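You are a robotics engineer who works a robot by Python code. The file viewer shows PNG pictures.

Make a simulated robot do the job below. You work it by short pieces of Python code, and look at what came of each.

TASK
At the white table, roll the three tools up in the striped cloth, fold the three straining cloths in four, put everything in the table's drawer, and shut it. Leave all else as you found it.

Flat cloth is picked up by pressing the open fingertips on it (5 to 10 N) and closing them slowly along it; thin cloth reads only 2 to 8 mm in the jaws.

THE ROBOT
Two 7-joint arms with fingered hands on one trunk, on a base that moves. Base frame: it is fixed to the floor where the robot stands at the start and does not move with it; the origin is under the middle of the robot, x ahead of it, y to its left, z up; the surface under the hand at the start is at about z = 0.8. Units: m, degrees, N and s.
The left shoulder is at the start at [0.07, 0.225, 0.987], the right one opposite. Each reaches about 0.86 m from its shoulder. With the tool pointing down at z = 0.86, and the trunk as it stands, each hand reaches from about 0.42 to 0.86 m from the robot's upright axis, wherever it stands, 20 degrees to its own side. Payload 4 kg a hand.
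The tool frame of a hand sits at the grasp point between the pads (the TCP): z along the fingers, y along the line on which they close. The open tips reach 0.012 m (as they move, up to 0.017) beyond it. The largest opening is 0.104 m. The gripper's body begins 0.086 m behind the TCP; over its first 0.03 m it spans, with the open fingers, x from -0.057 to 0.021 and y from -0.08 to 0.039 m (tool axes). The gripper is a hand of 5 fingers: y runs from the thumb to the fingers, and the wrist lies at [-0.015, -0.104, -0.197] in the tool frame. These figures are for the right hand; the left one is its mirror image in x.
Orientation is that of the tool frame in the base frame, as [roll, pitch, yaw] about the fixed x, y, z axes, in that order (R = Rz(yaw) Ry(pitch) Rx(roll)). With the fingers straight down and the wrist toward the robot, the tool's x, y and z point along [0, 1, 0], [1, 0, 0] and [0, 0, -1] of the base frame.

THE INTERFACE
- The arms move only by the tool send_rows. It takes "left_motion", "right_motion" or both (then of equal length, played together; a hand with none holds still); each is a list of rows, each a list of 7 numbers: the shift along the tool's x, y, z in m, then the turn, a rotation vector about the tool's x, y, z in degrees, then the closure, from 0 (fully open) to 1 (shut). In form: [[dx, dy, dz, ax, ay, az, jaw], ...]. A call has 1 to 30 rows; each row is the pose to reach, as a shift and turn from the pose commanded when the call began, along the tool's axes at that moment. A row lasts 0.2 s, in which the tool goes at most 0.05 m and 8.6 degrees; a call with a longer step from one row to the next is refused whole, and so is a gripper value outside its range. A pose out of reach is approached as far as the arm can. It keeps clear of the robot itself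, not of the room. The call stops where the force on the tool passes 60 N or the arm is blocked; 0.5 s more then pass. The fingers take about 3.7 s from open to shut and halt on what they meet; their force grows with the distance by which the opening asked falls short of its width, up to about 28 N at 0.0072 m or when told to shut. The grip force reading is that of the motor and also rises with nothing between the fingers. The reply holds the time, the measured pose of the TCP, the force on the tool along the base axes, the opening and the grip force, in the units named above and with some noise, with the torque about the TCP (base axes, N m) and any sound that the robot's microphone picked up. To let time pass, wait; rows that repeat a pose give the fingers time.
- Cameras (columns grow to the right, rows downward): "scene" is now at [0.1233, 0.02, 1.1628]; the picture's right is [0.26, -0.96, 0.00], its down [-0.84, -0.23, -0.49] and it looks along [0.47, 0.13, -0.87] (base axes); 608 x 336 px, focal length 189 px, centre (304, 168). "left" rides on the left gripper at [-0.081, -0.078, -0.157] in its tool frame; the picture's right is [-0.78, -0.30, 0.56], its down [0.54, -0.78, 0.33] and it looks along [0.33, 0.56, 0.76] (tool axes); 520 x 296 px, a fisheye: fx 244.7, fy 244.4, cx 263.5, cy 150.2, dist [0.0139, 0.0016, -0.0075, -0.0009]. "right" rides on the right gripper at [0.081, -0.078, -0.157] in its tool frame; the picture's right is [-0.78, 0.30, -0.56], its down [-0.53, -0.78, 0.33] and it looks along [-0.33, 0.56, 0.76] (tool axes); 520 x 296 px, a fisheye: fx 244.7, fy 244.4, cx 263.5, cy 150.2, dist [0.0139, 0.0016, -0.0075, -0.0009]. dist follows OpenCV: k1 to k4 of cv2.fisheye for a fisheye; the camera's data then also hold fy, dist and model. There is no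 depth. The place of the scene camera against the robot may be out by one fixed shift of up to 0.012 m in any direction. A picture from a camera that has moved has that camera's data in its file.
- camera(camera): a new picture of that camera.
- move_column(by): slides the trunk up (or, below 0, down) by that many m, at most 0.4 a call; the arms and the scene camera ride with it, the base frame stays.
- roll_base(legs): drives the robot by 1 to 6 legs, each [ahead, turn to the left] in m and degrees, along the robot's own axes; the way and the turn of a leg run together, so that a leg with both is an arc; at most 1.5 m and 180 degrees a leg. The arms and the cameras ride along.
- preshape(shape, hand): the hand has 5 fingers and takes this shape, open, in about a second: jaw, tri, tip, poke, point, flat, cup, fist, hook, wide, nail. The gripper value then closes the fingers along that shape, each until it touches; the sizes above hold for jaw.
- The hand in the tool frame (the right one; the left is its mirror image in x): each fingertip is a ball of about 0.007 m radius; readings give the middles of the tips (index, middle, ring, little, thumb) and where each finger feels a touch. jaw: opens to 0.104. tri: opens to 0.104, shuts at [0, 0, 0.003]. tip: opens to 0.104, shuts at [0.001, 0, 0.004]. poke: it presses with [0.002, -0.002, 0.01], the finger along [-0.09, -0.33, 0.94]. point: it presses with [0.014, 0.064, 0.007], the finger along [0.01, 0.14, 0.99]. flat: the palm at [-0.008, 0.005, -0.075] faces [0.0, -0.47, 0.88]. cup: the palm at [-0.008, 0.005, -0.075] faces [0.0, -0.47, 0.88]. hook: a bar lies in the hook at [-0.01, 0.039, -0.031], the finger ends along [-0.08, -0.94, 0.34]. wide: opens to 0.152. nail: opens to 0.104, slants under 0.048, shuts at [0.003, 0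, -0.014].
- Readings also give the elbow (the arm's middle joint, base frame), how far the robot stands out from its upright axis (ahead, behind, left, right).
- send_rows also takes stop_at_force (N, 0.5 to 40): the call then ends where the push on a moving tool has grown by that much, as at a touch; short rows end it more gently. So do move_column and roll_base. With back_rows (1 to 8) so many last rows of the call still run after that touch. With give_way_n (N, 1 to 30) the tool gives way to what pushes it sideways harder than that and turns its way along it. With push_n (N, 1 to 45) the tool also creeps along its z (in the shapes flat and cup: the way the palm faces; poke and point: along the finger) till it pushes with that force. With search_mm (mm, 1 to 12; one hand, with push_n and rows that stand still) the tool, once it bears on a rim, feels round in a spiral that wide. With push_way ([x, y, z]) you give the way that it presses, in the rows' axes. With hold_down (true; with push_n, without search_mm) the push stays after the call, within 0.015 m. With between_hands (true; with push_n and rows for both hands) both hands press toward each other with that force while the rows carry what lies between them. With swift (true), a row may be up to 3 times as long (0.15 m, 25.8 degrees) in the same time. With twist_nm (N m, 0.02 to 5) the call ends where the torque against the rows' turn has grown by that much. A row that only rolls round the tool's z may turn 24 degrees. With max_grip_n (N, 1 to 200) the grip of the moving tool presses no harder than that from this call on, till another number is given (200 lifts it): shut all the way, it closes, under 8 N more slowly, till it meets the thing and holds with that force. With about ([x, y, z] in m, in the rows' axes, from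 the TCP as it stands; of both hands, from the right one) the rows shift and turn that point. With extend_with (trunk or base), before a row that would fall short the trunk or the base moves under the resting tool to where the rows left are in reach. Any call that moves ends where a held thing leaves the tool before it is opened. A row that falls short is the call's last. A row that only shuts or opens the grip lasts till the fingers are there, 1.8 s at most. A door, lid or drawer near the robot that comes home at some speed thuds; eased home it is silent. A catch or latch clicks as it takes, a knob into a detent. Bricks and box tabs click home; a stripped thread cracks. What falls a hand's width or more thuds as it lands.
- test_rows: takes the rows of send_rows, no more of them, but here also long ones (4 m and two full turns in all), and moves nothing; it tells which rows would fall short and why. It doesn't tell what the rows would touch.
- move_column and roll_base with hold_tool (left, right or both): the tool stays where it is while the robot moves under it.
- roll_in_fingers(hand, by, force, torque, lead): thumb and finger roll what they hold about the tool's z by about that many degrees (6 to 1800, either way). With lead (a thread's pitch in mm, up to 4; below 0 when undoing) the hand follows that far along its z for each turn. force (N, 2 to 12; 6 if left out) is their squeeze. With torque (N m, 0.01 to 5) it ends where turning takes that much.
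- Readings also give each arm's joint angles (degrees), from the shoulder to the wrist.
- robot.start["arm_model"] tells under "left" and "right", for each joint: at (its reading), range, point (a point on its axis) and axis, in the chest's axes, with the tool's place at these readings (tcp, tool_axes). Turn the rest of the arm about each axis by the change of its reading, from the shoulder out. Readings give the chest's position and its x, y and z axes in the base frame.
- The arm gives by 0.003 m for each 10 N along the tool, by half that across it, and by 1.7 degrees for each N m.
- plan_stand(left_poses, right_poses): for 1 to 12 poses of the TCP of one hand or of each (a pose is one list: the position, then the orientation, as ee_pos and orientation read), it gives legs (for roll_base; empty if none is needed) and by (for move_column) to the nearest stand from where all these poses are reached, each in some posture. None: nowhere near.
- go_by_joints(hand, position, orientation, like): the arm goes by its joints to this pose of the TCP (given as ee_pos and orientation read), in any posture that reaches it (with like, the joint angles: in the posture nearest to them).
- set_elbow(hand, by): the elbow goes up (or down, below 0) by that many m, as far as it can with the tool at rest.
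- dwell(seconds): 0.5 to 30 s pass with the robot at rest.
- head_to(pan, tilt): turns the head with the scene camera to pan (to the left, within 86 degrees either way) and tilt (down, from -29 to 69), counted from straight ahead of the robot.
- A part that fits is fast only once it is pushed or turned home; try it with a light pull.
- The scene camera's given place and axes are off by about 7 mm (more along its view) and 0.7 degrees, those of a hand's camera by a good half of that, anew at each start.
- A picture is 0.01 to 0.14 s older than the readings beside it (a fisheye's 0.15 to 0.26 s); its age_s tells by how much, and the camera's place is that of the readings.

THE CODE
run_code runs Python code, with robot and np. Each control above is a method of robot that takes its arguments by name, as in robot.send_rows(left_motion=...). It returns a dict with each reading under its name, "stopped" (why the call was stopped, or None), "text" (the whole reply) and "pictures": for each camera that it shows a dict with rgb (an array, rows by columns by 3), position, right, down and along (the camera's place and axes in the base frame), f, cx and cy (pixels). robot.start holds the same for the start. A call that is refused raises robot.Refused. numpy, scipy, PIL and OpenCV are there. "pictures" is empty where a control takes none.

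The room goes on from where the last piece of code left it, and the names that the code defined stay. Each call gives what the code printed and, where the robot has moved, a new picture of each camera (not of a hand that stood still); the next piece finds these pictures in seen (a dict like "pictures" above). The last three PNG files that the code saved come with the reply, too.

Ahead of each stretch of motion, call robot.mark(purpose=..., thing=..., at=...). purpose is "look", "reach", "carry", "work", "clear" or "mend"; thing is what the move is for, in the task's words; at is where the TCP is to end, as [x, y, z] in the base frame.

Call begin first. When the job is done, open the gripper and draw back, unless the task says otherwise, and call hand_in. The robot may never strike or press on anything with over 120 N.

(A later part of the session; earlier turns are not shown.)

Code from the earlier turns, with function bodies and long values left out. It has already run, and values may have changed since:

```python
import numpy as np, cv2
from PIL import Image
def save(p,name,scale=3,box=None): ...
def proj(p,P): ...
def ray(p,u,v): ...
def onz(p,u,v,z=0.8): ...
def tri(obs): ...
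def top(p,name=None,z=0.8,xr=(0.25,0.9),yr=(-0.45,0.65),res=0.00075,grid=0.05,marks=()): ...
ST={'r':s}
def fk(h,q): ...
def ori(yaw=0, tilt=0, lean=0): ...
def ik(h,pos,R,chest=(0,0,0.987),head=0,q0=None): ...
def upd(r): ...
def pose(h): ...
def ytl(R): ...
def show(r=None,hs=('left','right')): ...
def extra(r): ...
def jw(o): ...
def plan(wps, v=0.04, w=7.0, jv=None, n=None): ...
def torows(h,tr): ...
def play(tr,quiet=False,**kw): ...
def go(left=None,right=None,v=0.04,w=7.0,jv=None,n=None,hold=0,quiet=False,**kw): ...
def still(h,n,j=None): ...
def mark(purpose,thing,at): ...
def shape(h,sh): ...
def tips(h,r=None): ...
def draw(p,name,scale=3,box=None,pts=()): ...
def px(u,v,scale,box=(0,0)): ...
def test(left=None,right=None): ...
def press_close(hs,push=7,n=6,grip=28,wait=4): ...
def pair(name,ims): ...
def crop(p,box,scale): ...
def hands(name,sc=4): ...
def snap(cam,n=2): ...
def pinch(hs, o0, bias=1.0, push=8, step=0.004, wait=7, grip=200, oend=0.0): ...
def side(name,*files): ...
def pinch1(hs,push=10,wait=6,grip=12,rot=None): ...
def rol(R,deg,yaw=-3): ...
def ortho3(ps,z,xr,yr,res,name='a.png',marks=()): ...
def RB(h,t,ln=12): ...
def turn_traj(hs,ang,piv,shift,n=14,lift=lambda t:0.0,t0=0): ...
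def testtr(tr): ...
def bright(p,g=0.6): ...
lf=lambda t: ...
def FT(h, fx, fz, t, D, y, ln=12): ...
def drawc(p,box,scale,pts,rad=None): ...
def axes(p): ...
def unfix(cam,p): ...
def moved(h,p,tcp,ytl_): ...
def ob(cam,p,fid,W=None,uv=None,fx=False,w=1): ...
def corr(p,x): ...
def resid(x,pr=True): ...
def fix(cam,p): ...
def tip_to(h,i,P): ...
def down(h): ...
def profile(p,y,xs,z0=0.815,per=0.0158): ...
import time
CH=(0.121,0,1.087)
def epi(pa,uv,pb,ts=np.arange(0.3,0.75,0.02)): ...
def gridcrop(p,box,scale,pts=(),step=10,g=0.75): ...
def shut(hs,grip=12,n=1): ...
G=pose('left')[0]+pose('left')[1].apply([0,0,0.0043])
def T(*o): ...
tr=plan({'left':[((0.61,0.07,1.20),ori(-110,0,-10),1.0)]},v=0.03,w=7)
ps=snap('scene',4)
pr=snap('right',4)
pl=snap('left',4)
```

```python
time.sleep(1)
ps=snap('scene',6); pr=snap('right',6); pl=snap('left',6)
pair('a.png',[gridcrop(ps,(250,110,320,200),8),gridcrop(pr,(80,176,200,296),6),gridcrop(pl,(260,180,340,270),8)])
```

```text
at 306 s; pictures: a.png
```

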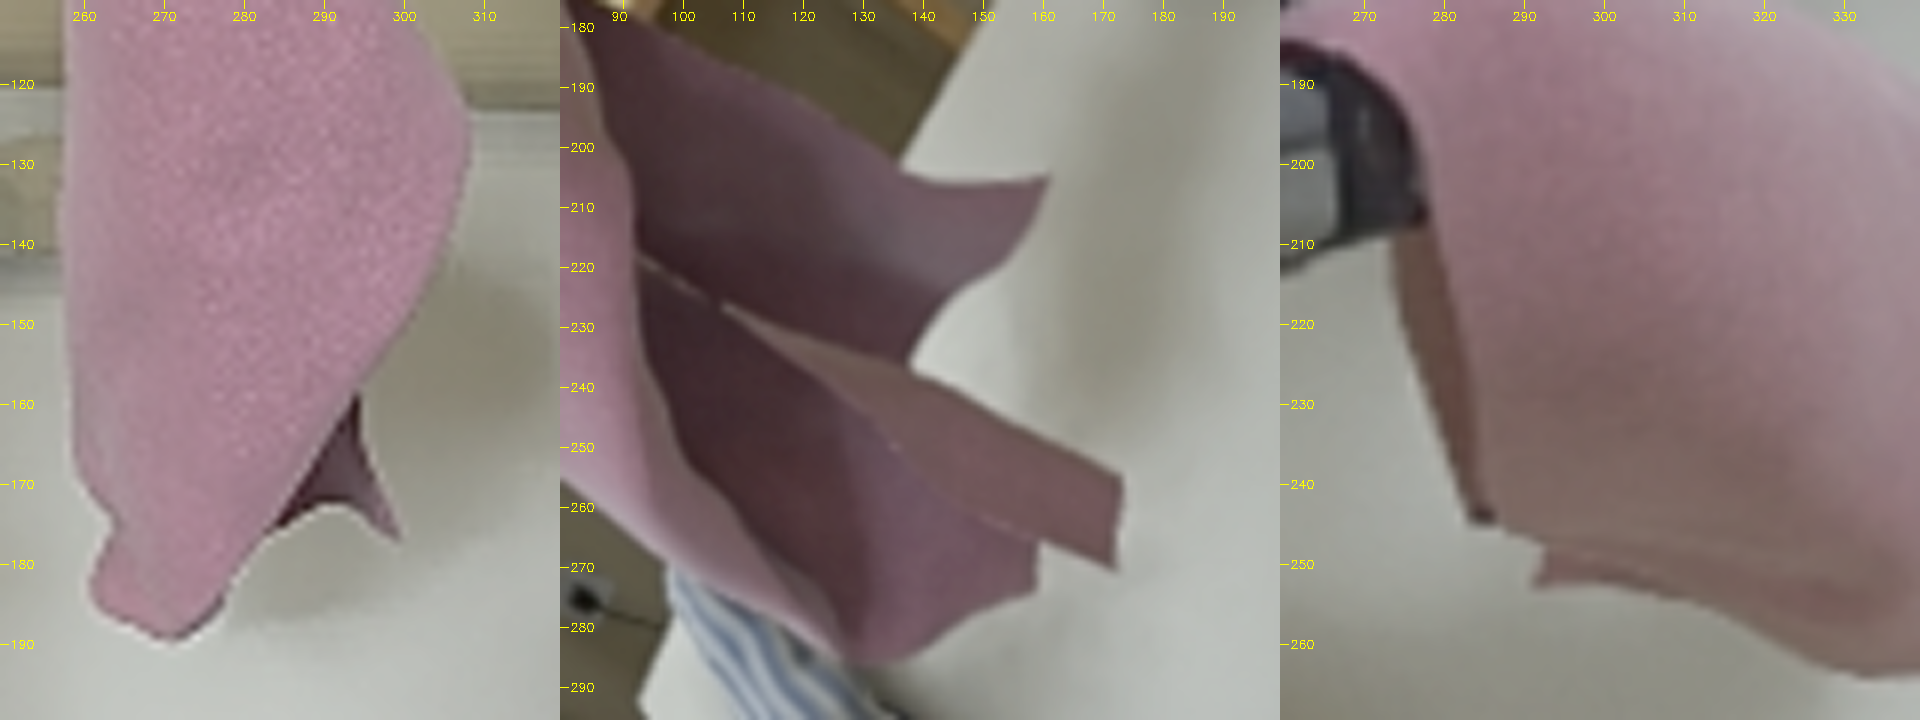

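```python
G=pose('left')[0]+pose('left')[1].apply([0,0,0.0043]); print('grip',G)
print('A?'); T((pr,161,204.8),(pl,283,244.5)); T((pr,161,204.8),(pl,291,252.7))
print('scene tip'); T((ps,299.5,177),(pr,172,270.5)); T((ps,299.5,177),(pr,173.3,255.5)); T((ps,299.5,177),(pr,161,204.8))
T((pr,172,270.5),(pl,291,252.7))
def scan(pa,uv,ds,*pb):
    d=ray(pa,*uv); print(uv)
    for t in ds:
        X=pa['position']+d*t; print('   ',X.round(3),[proj(p,X).round(1).tolist() for p in pb],np.linalg.norm(X-G).round(3))
for uv in [(161,204.8),(137,204),(153,220),(138,235),(173.3,255.5),(159,274),(77,168),(93,218)]:
    scan(pr,uv,np.arange(0.30,0.44,0.02),ps,pl)
```

```text
grip [0.609 0.07  1.196]
A?
[0.673 0.052 0.983] [0.002 0.002] dist 0.223
[0.675 0.069 0.973] [0.001 0.001] dist 0.233
scene tip
[0.593 0.034 0.931] [0. 0.] dist 0.268
[0.608 0.039 0.927] [0.01 0.01] dist 0.271
[0.637 0.044 0.95 ] [0.047 0.047] dist 0.249
[0.638 0.053 0.93 ] [0.046 0.046] dist 0.269
(161, 204.8)
    [0.658 0.002 1.011] [[313.2, 136.7], [266.0, 213.9]] 0.204
    [0.663 0.019 1.001] [[306.5, 138.6], [272.7, 224.0]] 0.209
    [0.667 0.036 0.992] [[300.0, 140.5], [279.2, 233.9]] 0.215
    [0.671 0.053 0.982] [[293.9, 142.3], [285.7, 243.6]] 0.224
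    [0.675 0.07  0.972] [[287.9, 144.1], [292.0, 253.0]] 0.234
    [0.679 0.087 0.963] [[282.3, 145.7], [298.3, 262.2]] 0.245
    [0.683 0.104 0.953] [[276.8, 147.3], [304.3, 271.0]] 0.257
    [0.687 0.121 0.943] [[271.5, 148.9], [310.2, 279.5]] 0.27
(137, 204)
    [0.645 0.016 1.033] [[307.6, 132.2], [271.9, 211.7]] 0.176
    [0.649 0.034 1.025] [[300.2, 134.1], [279.4, 222.4]] 0.18
    [0.652 0.052 1.016] [[293.1, 135.9], [286.9, 233.0]] 0.186
    [0.655 0.07  1.008] [[286.3, 137.6], [294.3, 243.4]] 0.194
    [0.658 0.088 1.   ] [[279.7, 139.3], [301.7, 253.5]] 0.203
    [0.662 0.106 0.992] [[273.4, 140.9], [308.9, 263.5]] 0.214
    [0.665 0.124 0.983] [[267.3, 142.5], [315.9, 273.1]] 0.227
    [0.668 0.142 0.975] [[261.4, 144.0], [322.8, 282.4]] 0.24
(153, 220)
    [0.638 0.006 1.01 ] [[311.7, 142.0], [276.5, 206.9]] 0.2
    [0.641 0.023 1.   ] [[304.7, 144.3], [283.9, 216.6]] 0.205
    [0.644 0.04  0.99 ] [[298.0, 146.4], [291.1, 226.2]] 0.211
    [0.646 0.057 0.98 ] [[291.5, 148.5], [298.3, 235.5]] 0.22
    [0.649 0.075 0.971] [[285.3, 150.5], [305.3, 244.6]] 0.229
    [0.652 0.092 0.961] [[279.3, 152.5], [312.1, 253.4]] 0.24
    [0.655 0.109 0.951] [[273.6, 154.4], [318.7, 262.0]] 0.253
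    [0.657 0.126 0.941] [[268.0, 156.2], [325.2, 270.2]] 0.266
(138, 235)
    [0.614 0.012 1.016] [[308.9, 146.2], [288.4, 198.1]] 0.19
    [0.615 0.029 1.006] [[301.4, 148.8], [296.7, 207.5]] 0.195
    [0.616 0.047 0.997] [[294.2, 151.2], [304.9, 216.7]] 0.201
    [0.617 0.065 0.988] [[287.3, 153.6], [313.0, 225.8]] 0.209
    [0.618 0.082 0.978] [[280.6, 156.0], [320.9, 234.6]] 0.219
    [0.62  0.1   0.969] [[274.1, 158.2], [328.7, 243.2]] 0.23
    [0.621 0.117 0.959] [[267.8, 160.4], [336.2, 251.6]] 0.242
    [0.622 0.135 0.95 ] [[261.7, 162.5], [343.5, 259.6]] 0.255
(173.3, 255.5)
    [ 0.611 -0.014  0.976] [[318.8, 160.1], [287.9, 193.0]] 0.236
    [0.612 0.002 0.964] [[312.2, 163.1], [295.3, 201.0]] 0.242
    [0.613 0.018 0.952] [[305.9, 166.1], [302.4, 208.8]] 0.25
    [0.614 0.034 0.94 ] [[299.8, 168.9], [309.4, 216.4]] 0.259
    [0.614 0.05  0.928] [[293.9, 171.6], [316.2, 223.8]] 0.269
    [0.615 0.066 0.916] [[288.3, 174.2], [322.8, 231.0]] 0.281
    [0.616 0.082 0.904] [[282.9, 176.7], [329.2, 237.9]] 0.293
    [0.617 0.098 0.892] [[277.6, 179.1], [335.4, 244.5]] 0.306
(159, 274)
    [ 0.583 -0.01   0.981] [[317.2, 166.2], [299.6, 182.6]] 0.231
    [0.582 0.007 0.97 ] [[310.2, 169.7], [307.8, 190.1]] 0.237
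    [0.581 0.023 0.958] [[303.4, 173.1], [315.7, 197.5]] 0.245
    [0.581 0.039 0.946] [[296.8, 176.4], [323.5, 204.7]] 0.254
    [0.58  0.055 0.935] [[290.5, 179.5], [331.1, 211.6]] 0.264
    [0.579 0.072 0.923] [[284.4, 182.6], [338.4, 218.4]] 0.275
    [0.578 0.088 0.911] [[278.5, 185.5], [345.5, 225.0]] 0.287
    [0.577 0.104 0.9  ] [[272.8, 188.4], [352.3, 231.3]] 0.3
(77, 168)
    [0.641 0.04  1.111] [[296.3, 101.5], [261.9, 210.1]] 0.096
    [0.644 0.06  1.108] [[287.2, 102.0], [270.8, 223.9]] 0.096
    [0.647 0.079 1.105] [[278.4, 102.5], [280.0, 238.0]] 0.1
    [0.65  0.099 1.102] [[269.7, 103.0], [289.5, 252.4]] 0.107
    [0.653 0.119 1.099] [[261.3, 103.5], [299.2, 266.9]] 0.117
    [0.656 0.138 1.096] [[253.0, 104.0], [309.0, 281.3]] 0.13
    [0.659 0.158 1.093] [[245.0, 104.5], [318.8, 295.5]] 0.144
    [0.662 0.177 1.09 ] [[237.1, 104.9], [328.6, 309.4]] 0.16
(93, 218)
    [0.604 0.033 1.066] [[298.9, 129.7], [291.7, 194.6]] 0.135
    [0.605 0.052 1.06 ] [[290.1, 131.7], [301.7, 205.3]] 0.137
    [0.605 0.071 1.054] [[281.5, 133.7], [311.8, 216.1]] 0.142
    [0.606 0.091 1.048] [[273.1, 135.6], [321.9, 226.9]] 0.149
    [0.606 0.11  1.042] [[264.9, 137.4], [332.0, 237.6]] 0.159
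    [0.607 0.129 1.036] [[257.0, 139.2], [341.9, 248.1]] 0.17
    [0.607 0.148 1.03 ] [[249.2, 141.0], [351.7, 258.4]] 0.183
    [0.608 0.167 1.024] [[241.7, 142.7], [361.2, 268.5]] 0.197
at 306 s; pictures: none, as the robot has not moved
```

```python
Rg=ori(45,0,62)
tgt=np.array([0.664,0.067,0.986])
pre=tgt-Rg.apply([0,0,0.065])
print(pre)
mark('reach','pink straining cloth',tgt)
tr=plan({'right':[(pre,Rg,jw(0.05))]},v=0.035,w=6.5,jv=0.055)
testtr({'right':tr['right']+[(tgt,Rg,0.5)]})
r=play(tr)
pr0=pr
ps=snap('scene',4); pr=snap('right',6); pl=snap('left',6)
Image.fromarray(gridcrop(pr,(100,60,340,296),4,[np.array([0.675,0.069,0.973]),np.array([0.673,0.052,0.983])],step=20)).save('a.png')
```

```text
[0.705 0.026 1.017]
  every row is in reach
t 308.3 stopped None
  right [0.7043, 0.0266, 1.0162] ytl [45.2  0.1 62. ] F [1.3, 0.9, -0.5] open 0.0505 grip 0.0 q [77, 22, -61, 61, 127, -70, 8]
   > right joints allow a turn about the tool's z of: [100.0, -50.0]
at 308 s; pictures: scene, right, a.png
```

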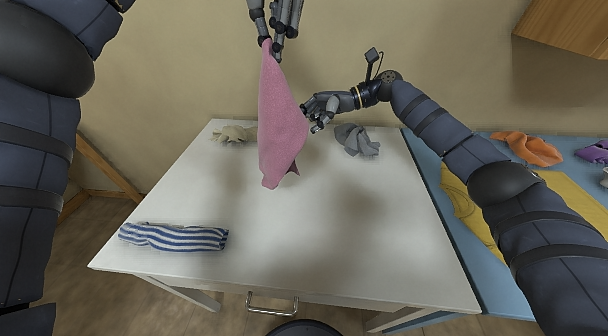

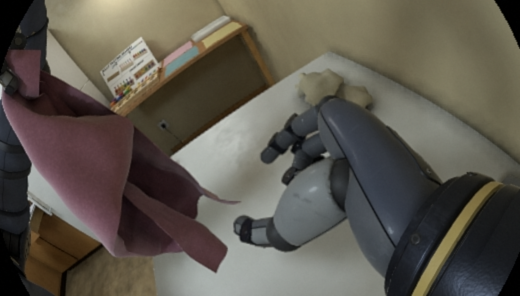

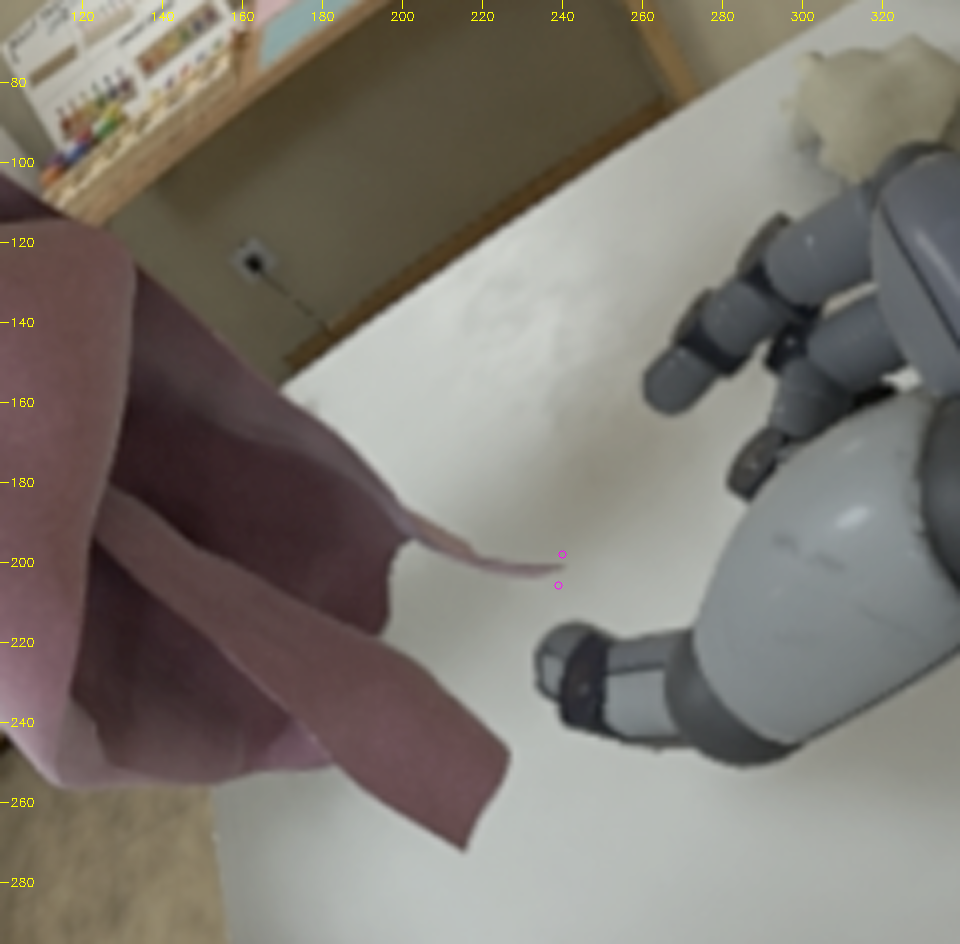

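```python
A=T((pr0,161,204.8),(pr,240.5,201))
T((pr0,161,204.8),(pr,240.5,201),(pl,291,252.7))
for uv in [(137,204),(146,206.3),(153,220),(145,226),(138,235)]:
    scan(pr0,uv,np.arange(0.34,0.42,0.01),pr,pl)
T((pr0,172,270.5),(pr,215.5,272.3)); T((pr0,173.3,255.5),(pr,227,248))
```

```text
[0.674 0.064 0.975] [0.001 0.001] dist 0.231
[0.675 0.068 0.972] [0.001 0.002 0.002] dist 0.233
(137, 204)
    [0.652 0.052 1.016] [[201.8, 201.5], [286.9, 232.9]] 0.186
    [0.653 0.061 1.012] [[203.7, 196.1], [290.6, 238.1]] 0.19
    [0.655 0.07  1.008] [[205.5, 191.2], [294.3, 243.3]] 0.194
    [0.657 0.079 1.004] [[207.1, 186.6], [298.0, 248.4]] 0.198
    [0.658 0.088 1.   ] [[208.7, 182.3], [301.7, 253.5]] 0.203
    [0.66  0.097 0.996] [[210.1, 178.3], [305.3, 258.5]] 0.209
    [0.662 0.106 0.992] [[211.5, 174.6], [308.9, 263.4]] 0.214
    [0.663 0.115 0.988] [[212.7, 171.1], [312.4, 268.3]] 0.22
(146, 206.3)
    [0.655 0.046 1.006] [[213.0, 209.4], [285.2, 232.5]] 0.198
    [0.657 0.055 1.001] [[214.8, 204.1], [288.8, 237.6]] 0.202
    [0.659 0.064 0.997] [[216.4, 199.1], [292.4, 242.6]] 0.206
    [0.66  0.073 0.992] [[217.9, 194.5], [295.9, 247.5]] 0.21
    [0.662 0.082 0.988] [[219.3, 190.2], [299.4, 252.4]] 0.215
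    [0.664 0.09  0.984] [[220.6, 186.2], [302.8, 257.2]] 0.221
    [0.666 0.099 0.979] [[221.9, 182.4], [306.2, 261.9]] 0.226
    [0.667 0.108 0.975] [[223.1, 178.9], [309.6, 266.6]] 0.232
(153, 220)
    [0.644 0.04  0.99 ] [[214.5, 228.1], [291.1, 226.1]] 0.211
    [0.645 0.049 0.985] [[216.1, 222.8], [294.7, 230.8]] 0.215
    [0.646 0.057 0.98 ] [[217.6, 217.9], [298.3, 235.4]] 0.22
    [0.648 0.066 0.976] [[219.0, 213.3], [301.8, 240.0]] 0.224
    [0.649 0.075 0.971] [[220.4, 209.0], [305.3, 244.5]] 0.229
    [0.65  0.083 0.966] [[221.6, 205.0], [308.7, 249.0]] 0.235
    [0.652 0.092 0.961] [[222.8, 201.3], [312.1, 253.4]] 0.24
    [0.653 0.1   0.956] [[223.9, 197.8], [315.4, 257.7]] 0.246
(145, 226)
    [0.631 0.044 0.995] [[200.7, 229.5], [297.4, 222.4]] 0.205
    [0.632 0.053 0.99 ] [[202.4, 224.3], [301.2, 227.0]] 0.208
    [0.633 0.062 0.985] [[204.0, 219.4], [305.0, 231.6]] 0.213
    [0.634 0.071 0.98 ] [[205.5, 214.9], [308.8, 236.2]] 0.217
    [0.635 0.079 0.976] [[206.9, 210.7], [312.5, 240.7]] 0.222
    [0.636 0.088 0.971] [[208.2, 206.7], [316.1, 245.1]] 0.228
    [0.637 0.097 0.966] [[209.4, 203.0], [319.7, 249.5]] 0.233
    [0.638 0.106 0.961] [[210.6, 199.5], [323.3, 253.8]] 0.239
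(138, 235)
    [0.616 0.047 0.997] [[186.9, 234.5], [304.9, 216.6]] 0.201
    [0.617 0.056 0.992] [[188.6, 229.4], [309.0, 221.2]] 0.205
    [0.617 0.065 0.988] [[190.3, 224.6], [313.0, 225.7]] 0.209
    [0.618 0.073 0.983] [[191.8, 220.1], [317.0, 230.2]] 0.214
    [0.618 0.082 0.978] [[193.3, 216.0], [320.9, 234.6]] 0.219
    [0.619 0.091 0.973] [[194.7, 212.0], [324.8, 238.9]] 0.224
    [0.62  0.1   0.969] [[196.0, 208.3], [328.7, 243.2]] 0.23
    [0.62  0.109 0.964] [[197.2, 204.9], [332.5, 247.4]] 0.236
[0.594 0.039 0.926] [0.002 0.002] dist 0.273
[0.616 0.066 0.915] [0.001 0.001] dist 0.282
at 308 s; pictures: none, as the robot has not moved
```

```python
Rg=ori(46,-12,62)
c=np.array([0.6575,0.0755,0.9805]); tgt=c-Rg.apply([0,0,0.0043])
mark('reach','pink straining cloth',tgt)
r=go(right=[(tgt-Rg.apply([0,0,0.035]),Rg,jw(0.048)),(tgt,Rg,jw(0.04))],v=0.02,w=5,jv=0.055)
pr1=snap('right',3)
r=shut(['right'],12,2)
pr=snap('right',3)
p,R=pose('right'); c=p+R.apply([0,0,0.0043])
pair('a.png',[gridcrop(pr1,(180,120,310,250),5,[c]),gridcrop(pr,(180,120,310,250),5,[c])])
```

```text
t 309.9 stopped None
  right [0.6598, 0.0726, 0.9817] ytl [ 45.8 -11.9  61.9] F [0.9, 0.3, 0.7] open 0.0406 grip 0.1 q [67, 24, -60, 77, 126, -54, 1]
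   > right joints allow a turn about the tool's z of: [130.0, -70.0]
t 313.0 stopped None
  right [0.66, 0.0724, 0.9818] ytl [ 45.8 -11.9  61.9] F [0.9, 0.2, 0.7] open 0.0 grip 11.9 q [67, 24, -60, 77, 126, -54, 1]
   > right joints allow a turn about the tool's z of: [130.0, -70.0]
right [0.003 0.001 0.005] [-0.    -0.009  0.004] 0.01
at 313 s; pictures: scene, right, a.png
```

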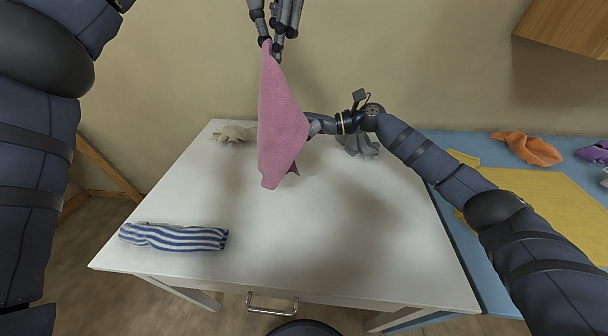

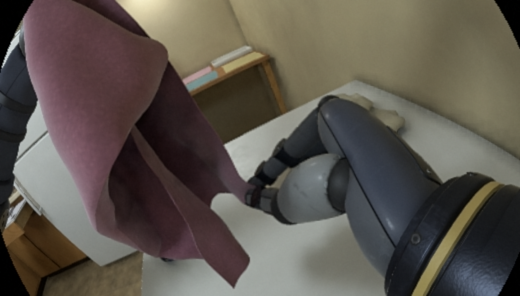

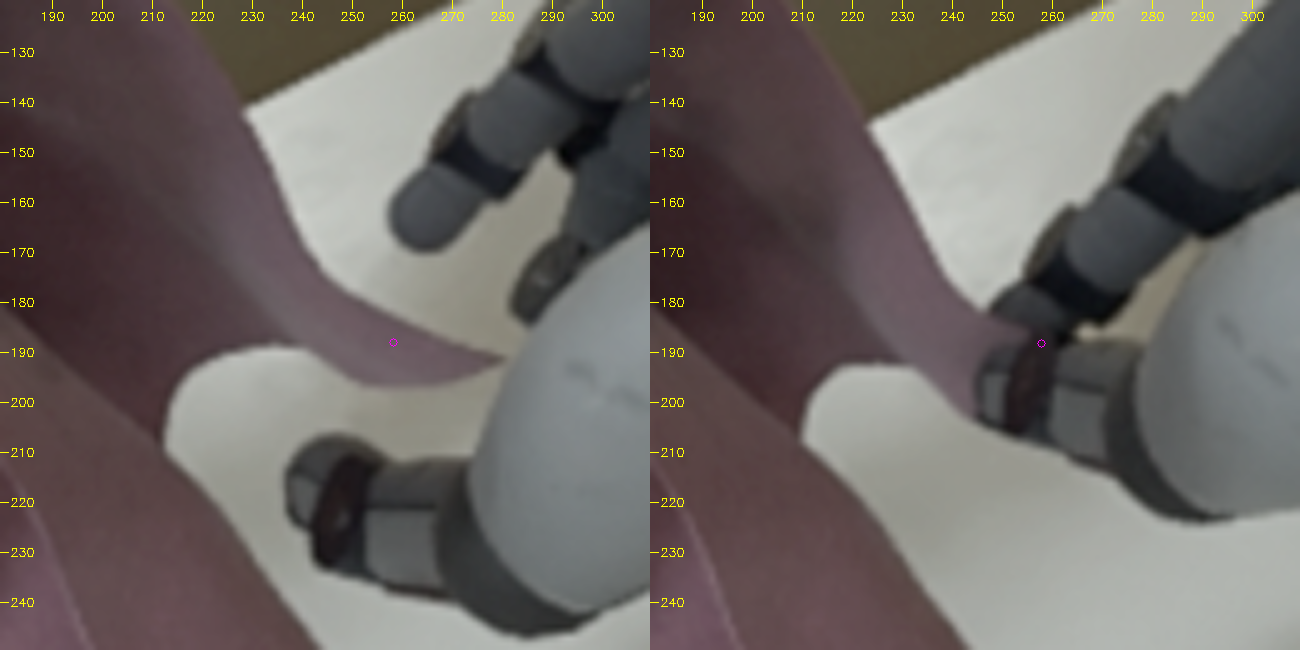

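```python
L=[((0.615,0.115,1.175),ori(-60,0,-12),1.0),((0.60,0.135,1.115),ori(0,0,-14),1.0)]
Rr=[((0.665,-0.01,1.035),ori(28,-6,42),1.0),((0.60,-0.075,1.115),ori(0,0,14),1.0)]
tr=plan({'left':L,'right':Rr},v=0.03,w=7)
print(len(tr['left']),[round(float(np.linalg.norm(a[0]-b[0])),3) for a,b in zip(tr['left'],tr['right'])])
testtr(tr)
mark('work','pink straining cloth',(0.60,0.135,1.115))
r=play(tr)
time.sleep(1.5)
ps=snap('scene',4); pr=snap('right',4); pl=snap('left',4)
save(bright(ps,0.8),'s.png',4,(170,20,430,260))
print(r['left_fingertips'][0],r['left_fingertips'][4],r['right_fingertips'][0],r['right_fingertips'][4])
```

```text
19 [0.222, 0.217, 0.211, 0.206, 0.202, 0.199, 0.197, 0.195, 0.194, 0.193, 0.193, 0.193, 0.194, 0.195, 0.198, 0.201, 0.205, 0.209, 0.21]
  every row is in reach
t 317.3 stopped None
  left [0.5996, 0.135, 1.115] ytl [ -0.   -0.3 -13.8] F [1.2, -0.9, 0.1] open 0.0 grip 11.6 q [135, 50, -102, 116, 96, -72, 72]
  right [0.6001, -0.0745, 1.1146] ytl [ 0.3  0.  13.9] F [1.0, 3.1, -0.7] open 0.0 grip 11.9 q [118, 41, -81, 114, 87, -85, 80]
   > left joints allow a turn about the tool's z of: [180.0, -140.0]
   > right joints allow a turn about the tool's z of: [140.0, -180.0]
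[-0.0009, 0.0057, 0.0043] [0.0005, -0.0092, 0.0039] [0.0025, 0.001, 0.0047] [-0.0012, -0.0078, 0.0043]
at 318 s; pictures: scene, right, left, s.png
```

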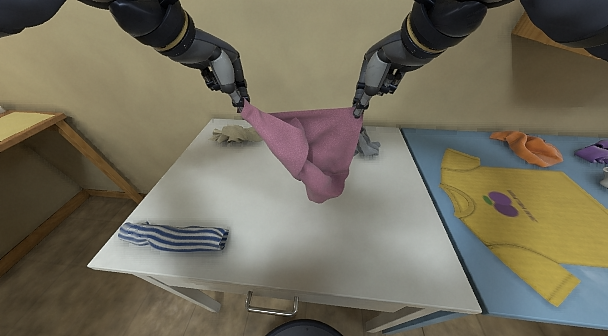

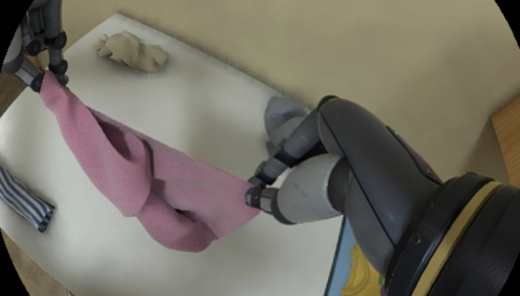

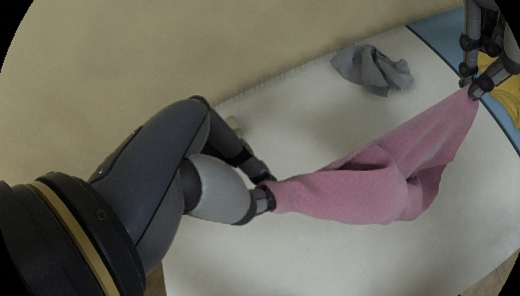

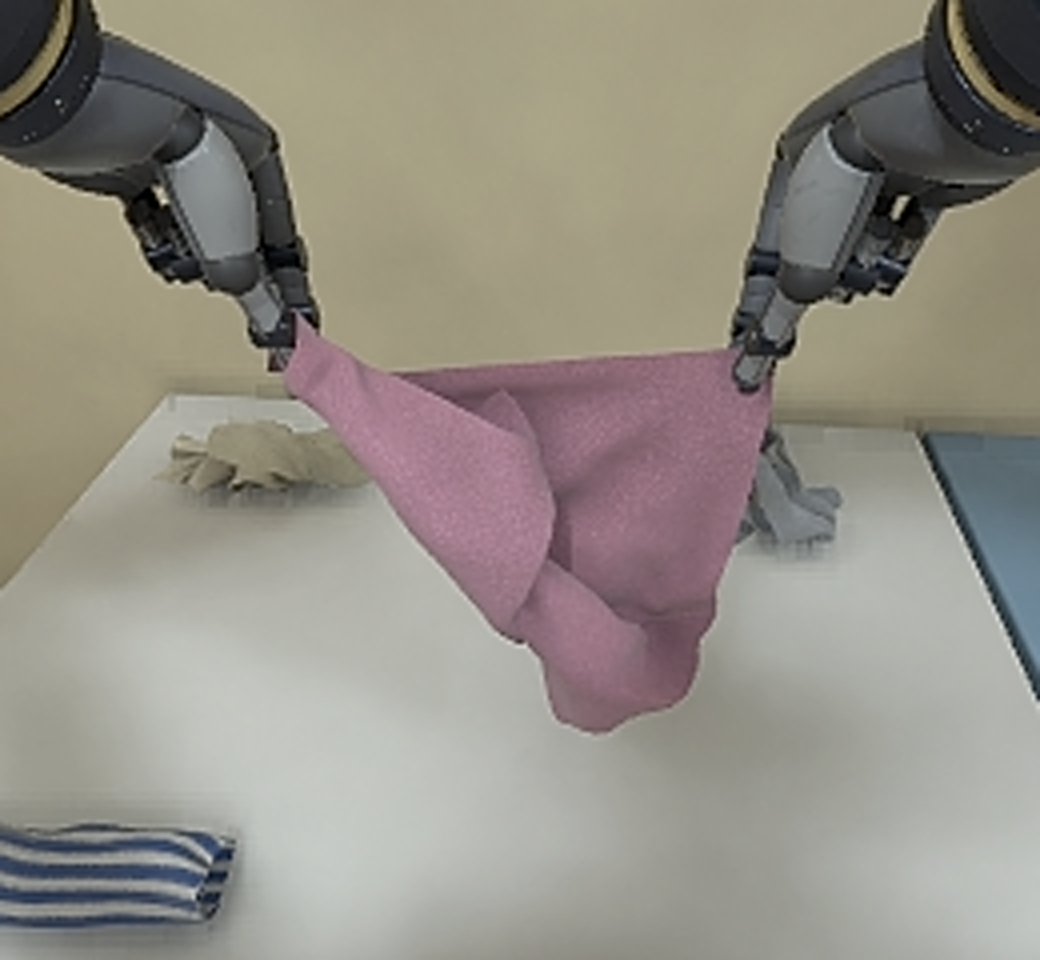

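```python
ps=snap('scene',8); pr=snap('right',8); pl=snap('left',8)
Image.fromarray(gridcrop(ps,(230,90,380,215),8,g=0.8)).save('a.png')
Image.fromarray(gridcrop(pr,(30,60,280,260),5,step=20,g=0.8)).save('b.png')
Image.fromarray(gridcrop(pl,(240,70,500,240),5,step=20,g=0.8)).save('c.png')
```

```text
at 318 s; pictures: a.png, b.png, c.png
```

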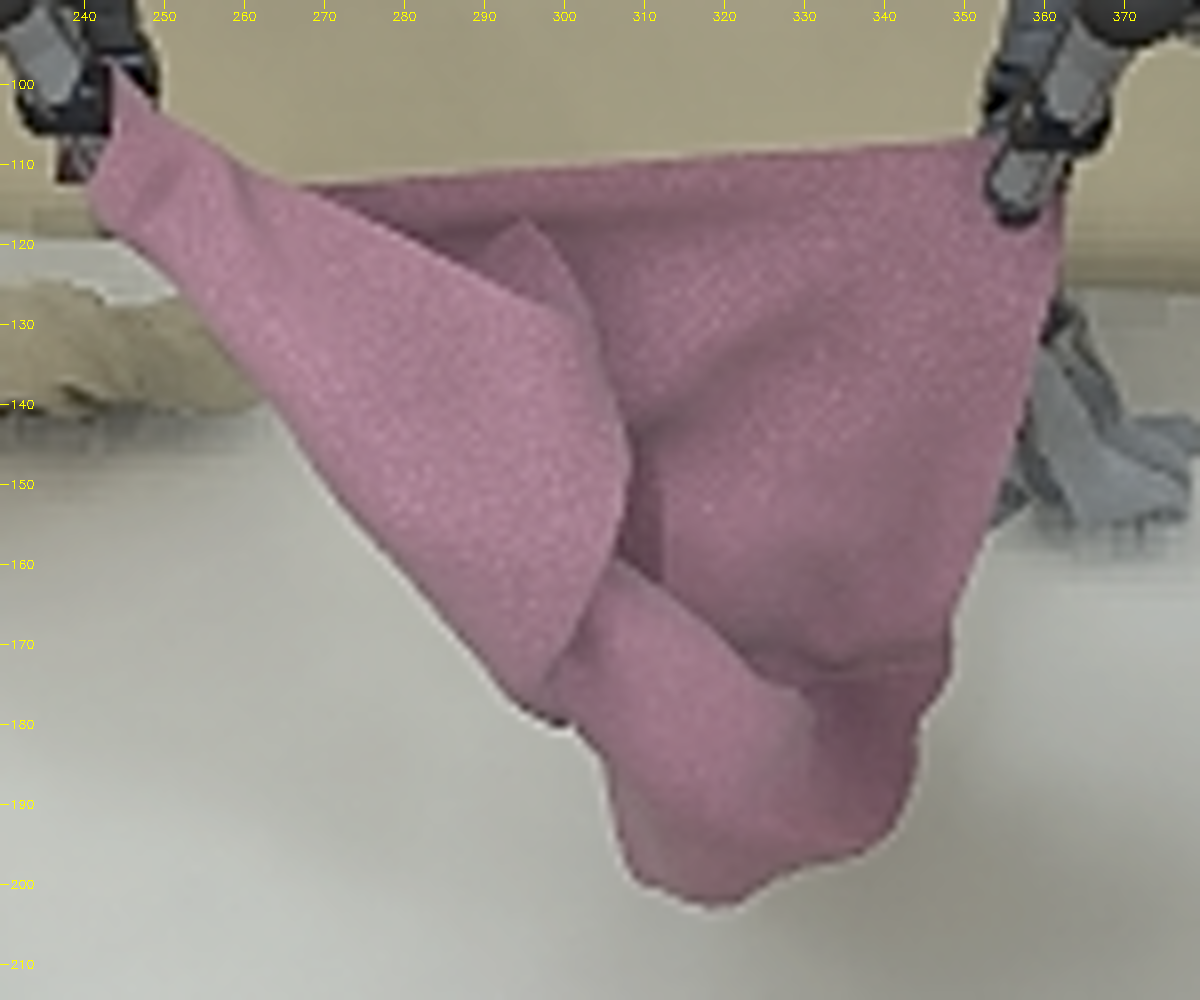

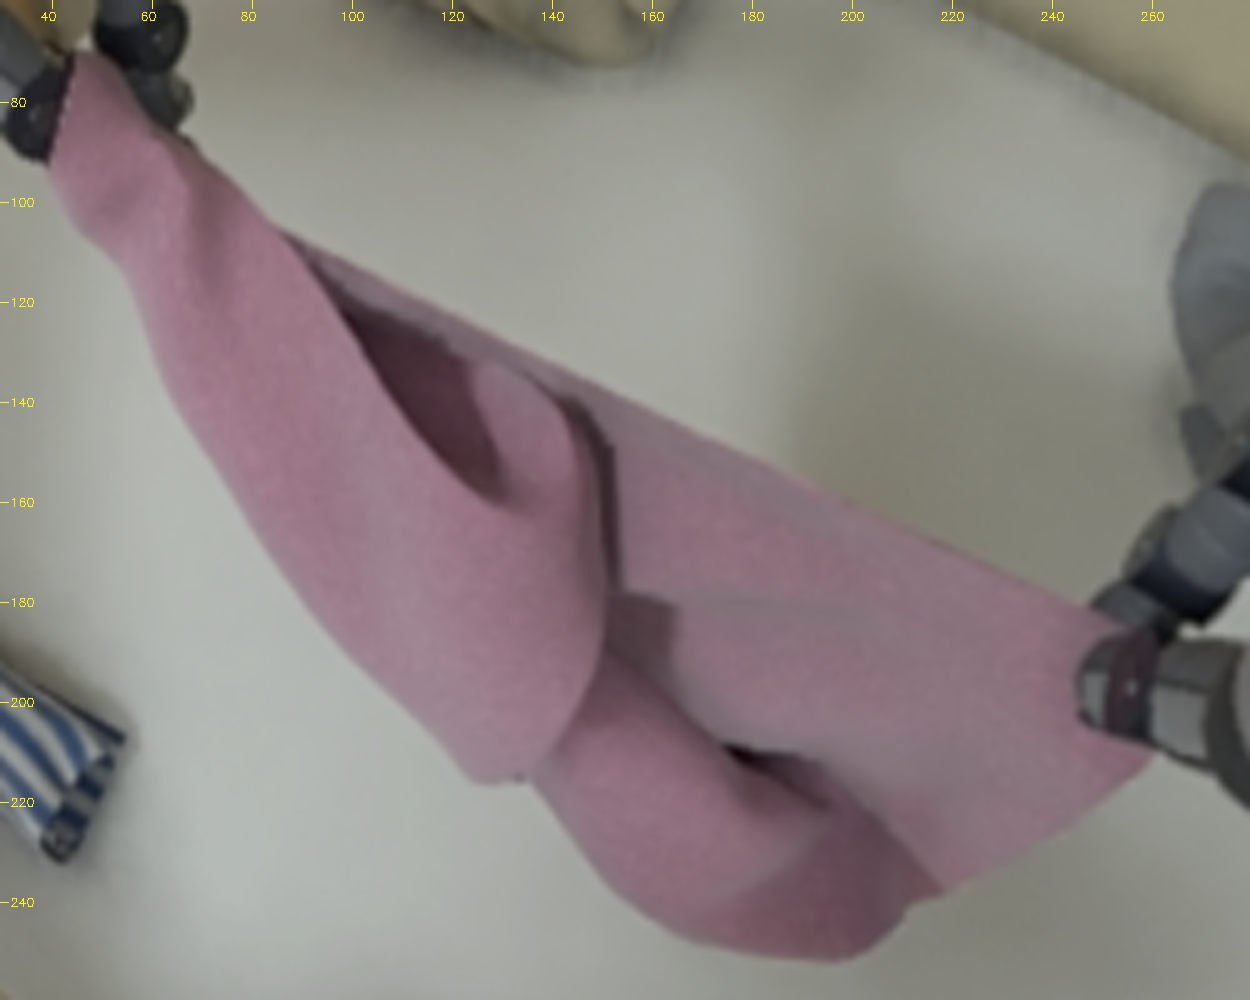

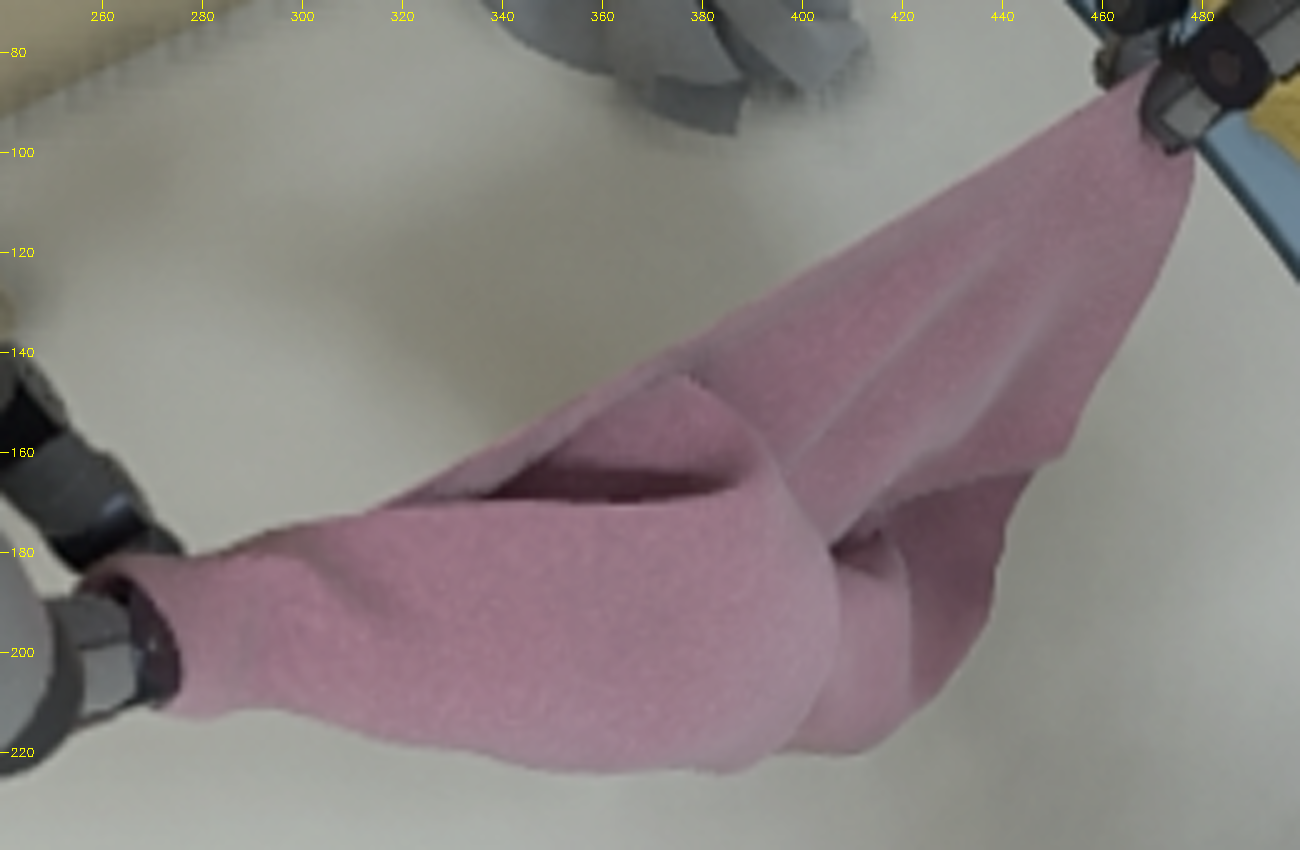

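```python
mark('mend','pink straining cloth',(0.63,0.20,1.0))
r=upd(robot.send_rows(left_motion=still('left',1,jw(0.03))))
L=[((0.61,0.19,1.10),ori(0,0,-30),jw(0.045)),((0.63,0.21,1.0),ori(0,0,-62),jw(0.055))]
Rr=[((0.62,-0.055,1.17),ori(0,0,12),1.0),((0.64,-0.02,1.215),ori(0,0,10),1.0)]
r=go(left=L,right=Rr,v=0.03,w=6,jv=0.055)
time.sleep(3)
ps=snap('scene',4); pr=snap('right',4); pl=snap('left',4)
save(bright(ps,0.8),'s.png',4,(190,0,430,240)); save(bright(pl,0.75),'l.png',2.5)
```

```text
t 322.2 stopped None
  left [0.6299, 0.2112, 1.0003] ytl [  0.3   0.1 -61.9] F [0.1, -0.1, 5.6] open 0.0545 grip 0.0 q [102, 82, -104, 116, 127, -24, 33]
  right [0.6401, -0.02, 1.2147] ytl [-0.2 -0.1 10.2] F [0.7, 0.4, -0.6] open 0.0 grip 11.5 q [125, 23, -79, 86, 90, -93, 70]
   > left joints allow a turn about the tool's z of: [0.0, -170.0]
   > right joints allow a turn about the tool's z of: [80.0, -130.0]
at 324 s; pictures: scene, right, left, s.png, l.png
```

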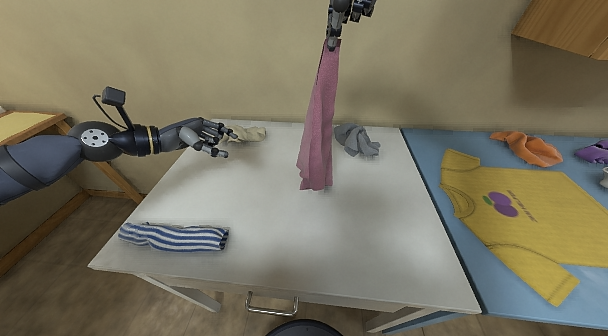

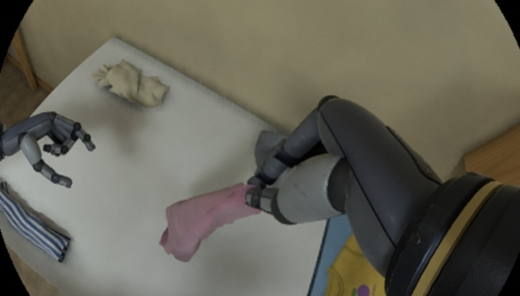

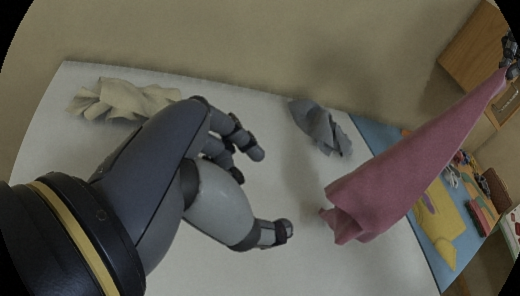

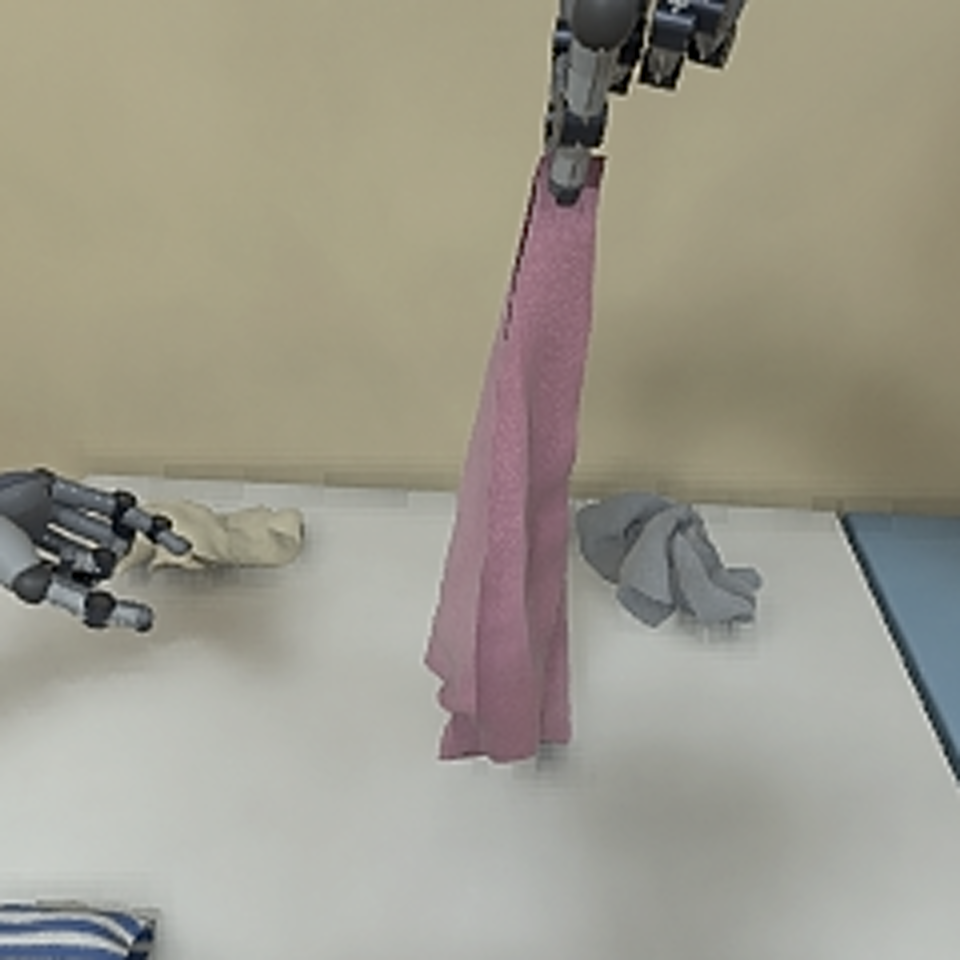

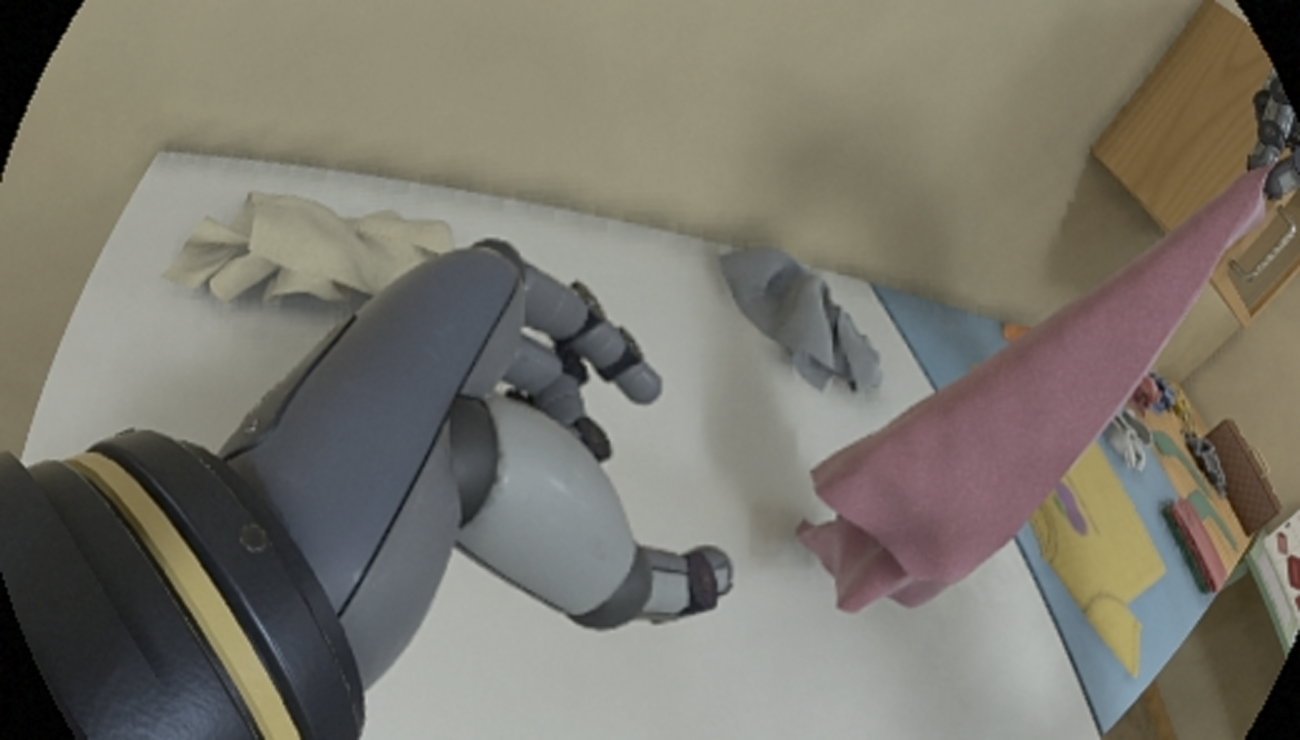

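```python
ps=snap('scene',8); pr=snap('right',8); pl=snap('left',8)
pair('a.png',[gridcrop(ps,(285,135,345,200),10),gridcrop(pl,(310,170,390,251),650/81)[:650],gridcrop(pr,(150,190,215,271),650/81)[:650]])
Image.fromarray(gridcrop(ps,(285,30,355,200),6)).save('b.png')
```

```text
at 324 s; pictures: a.png, b.png
```

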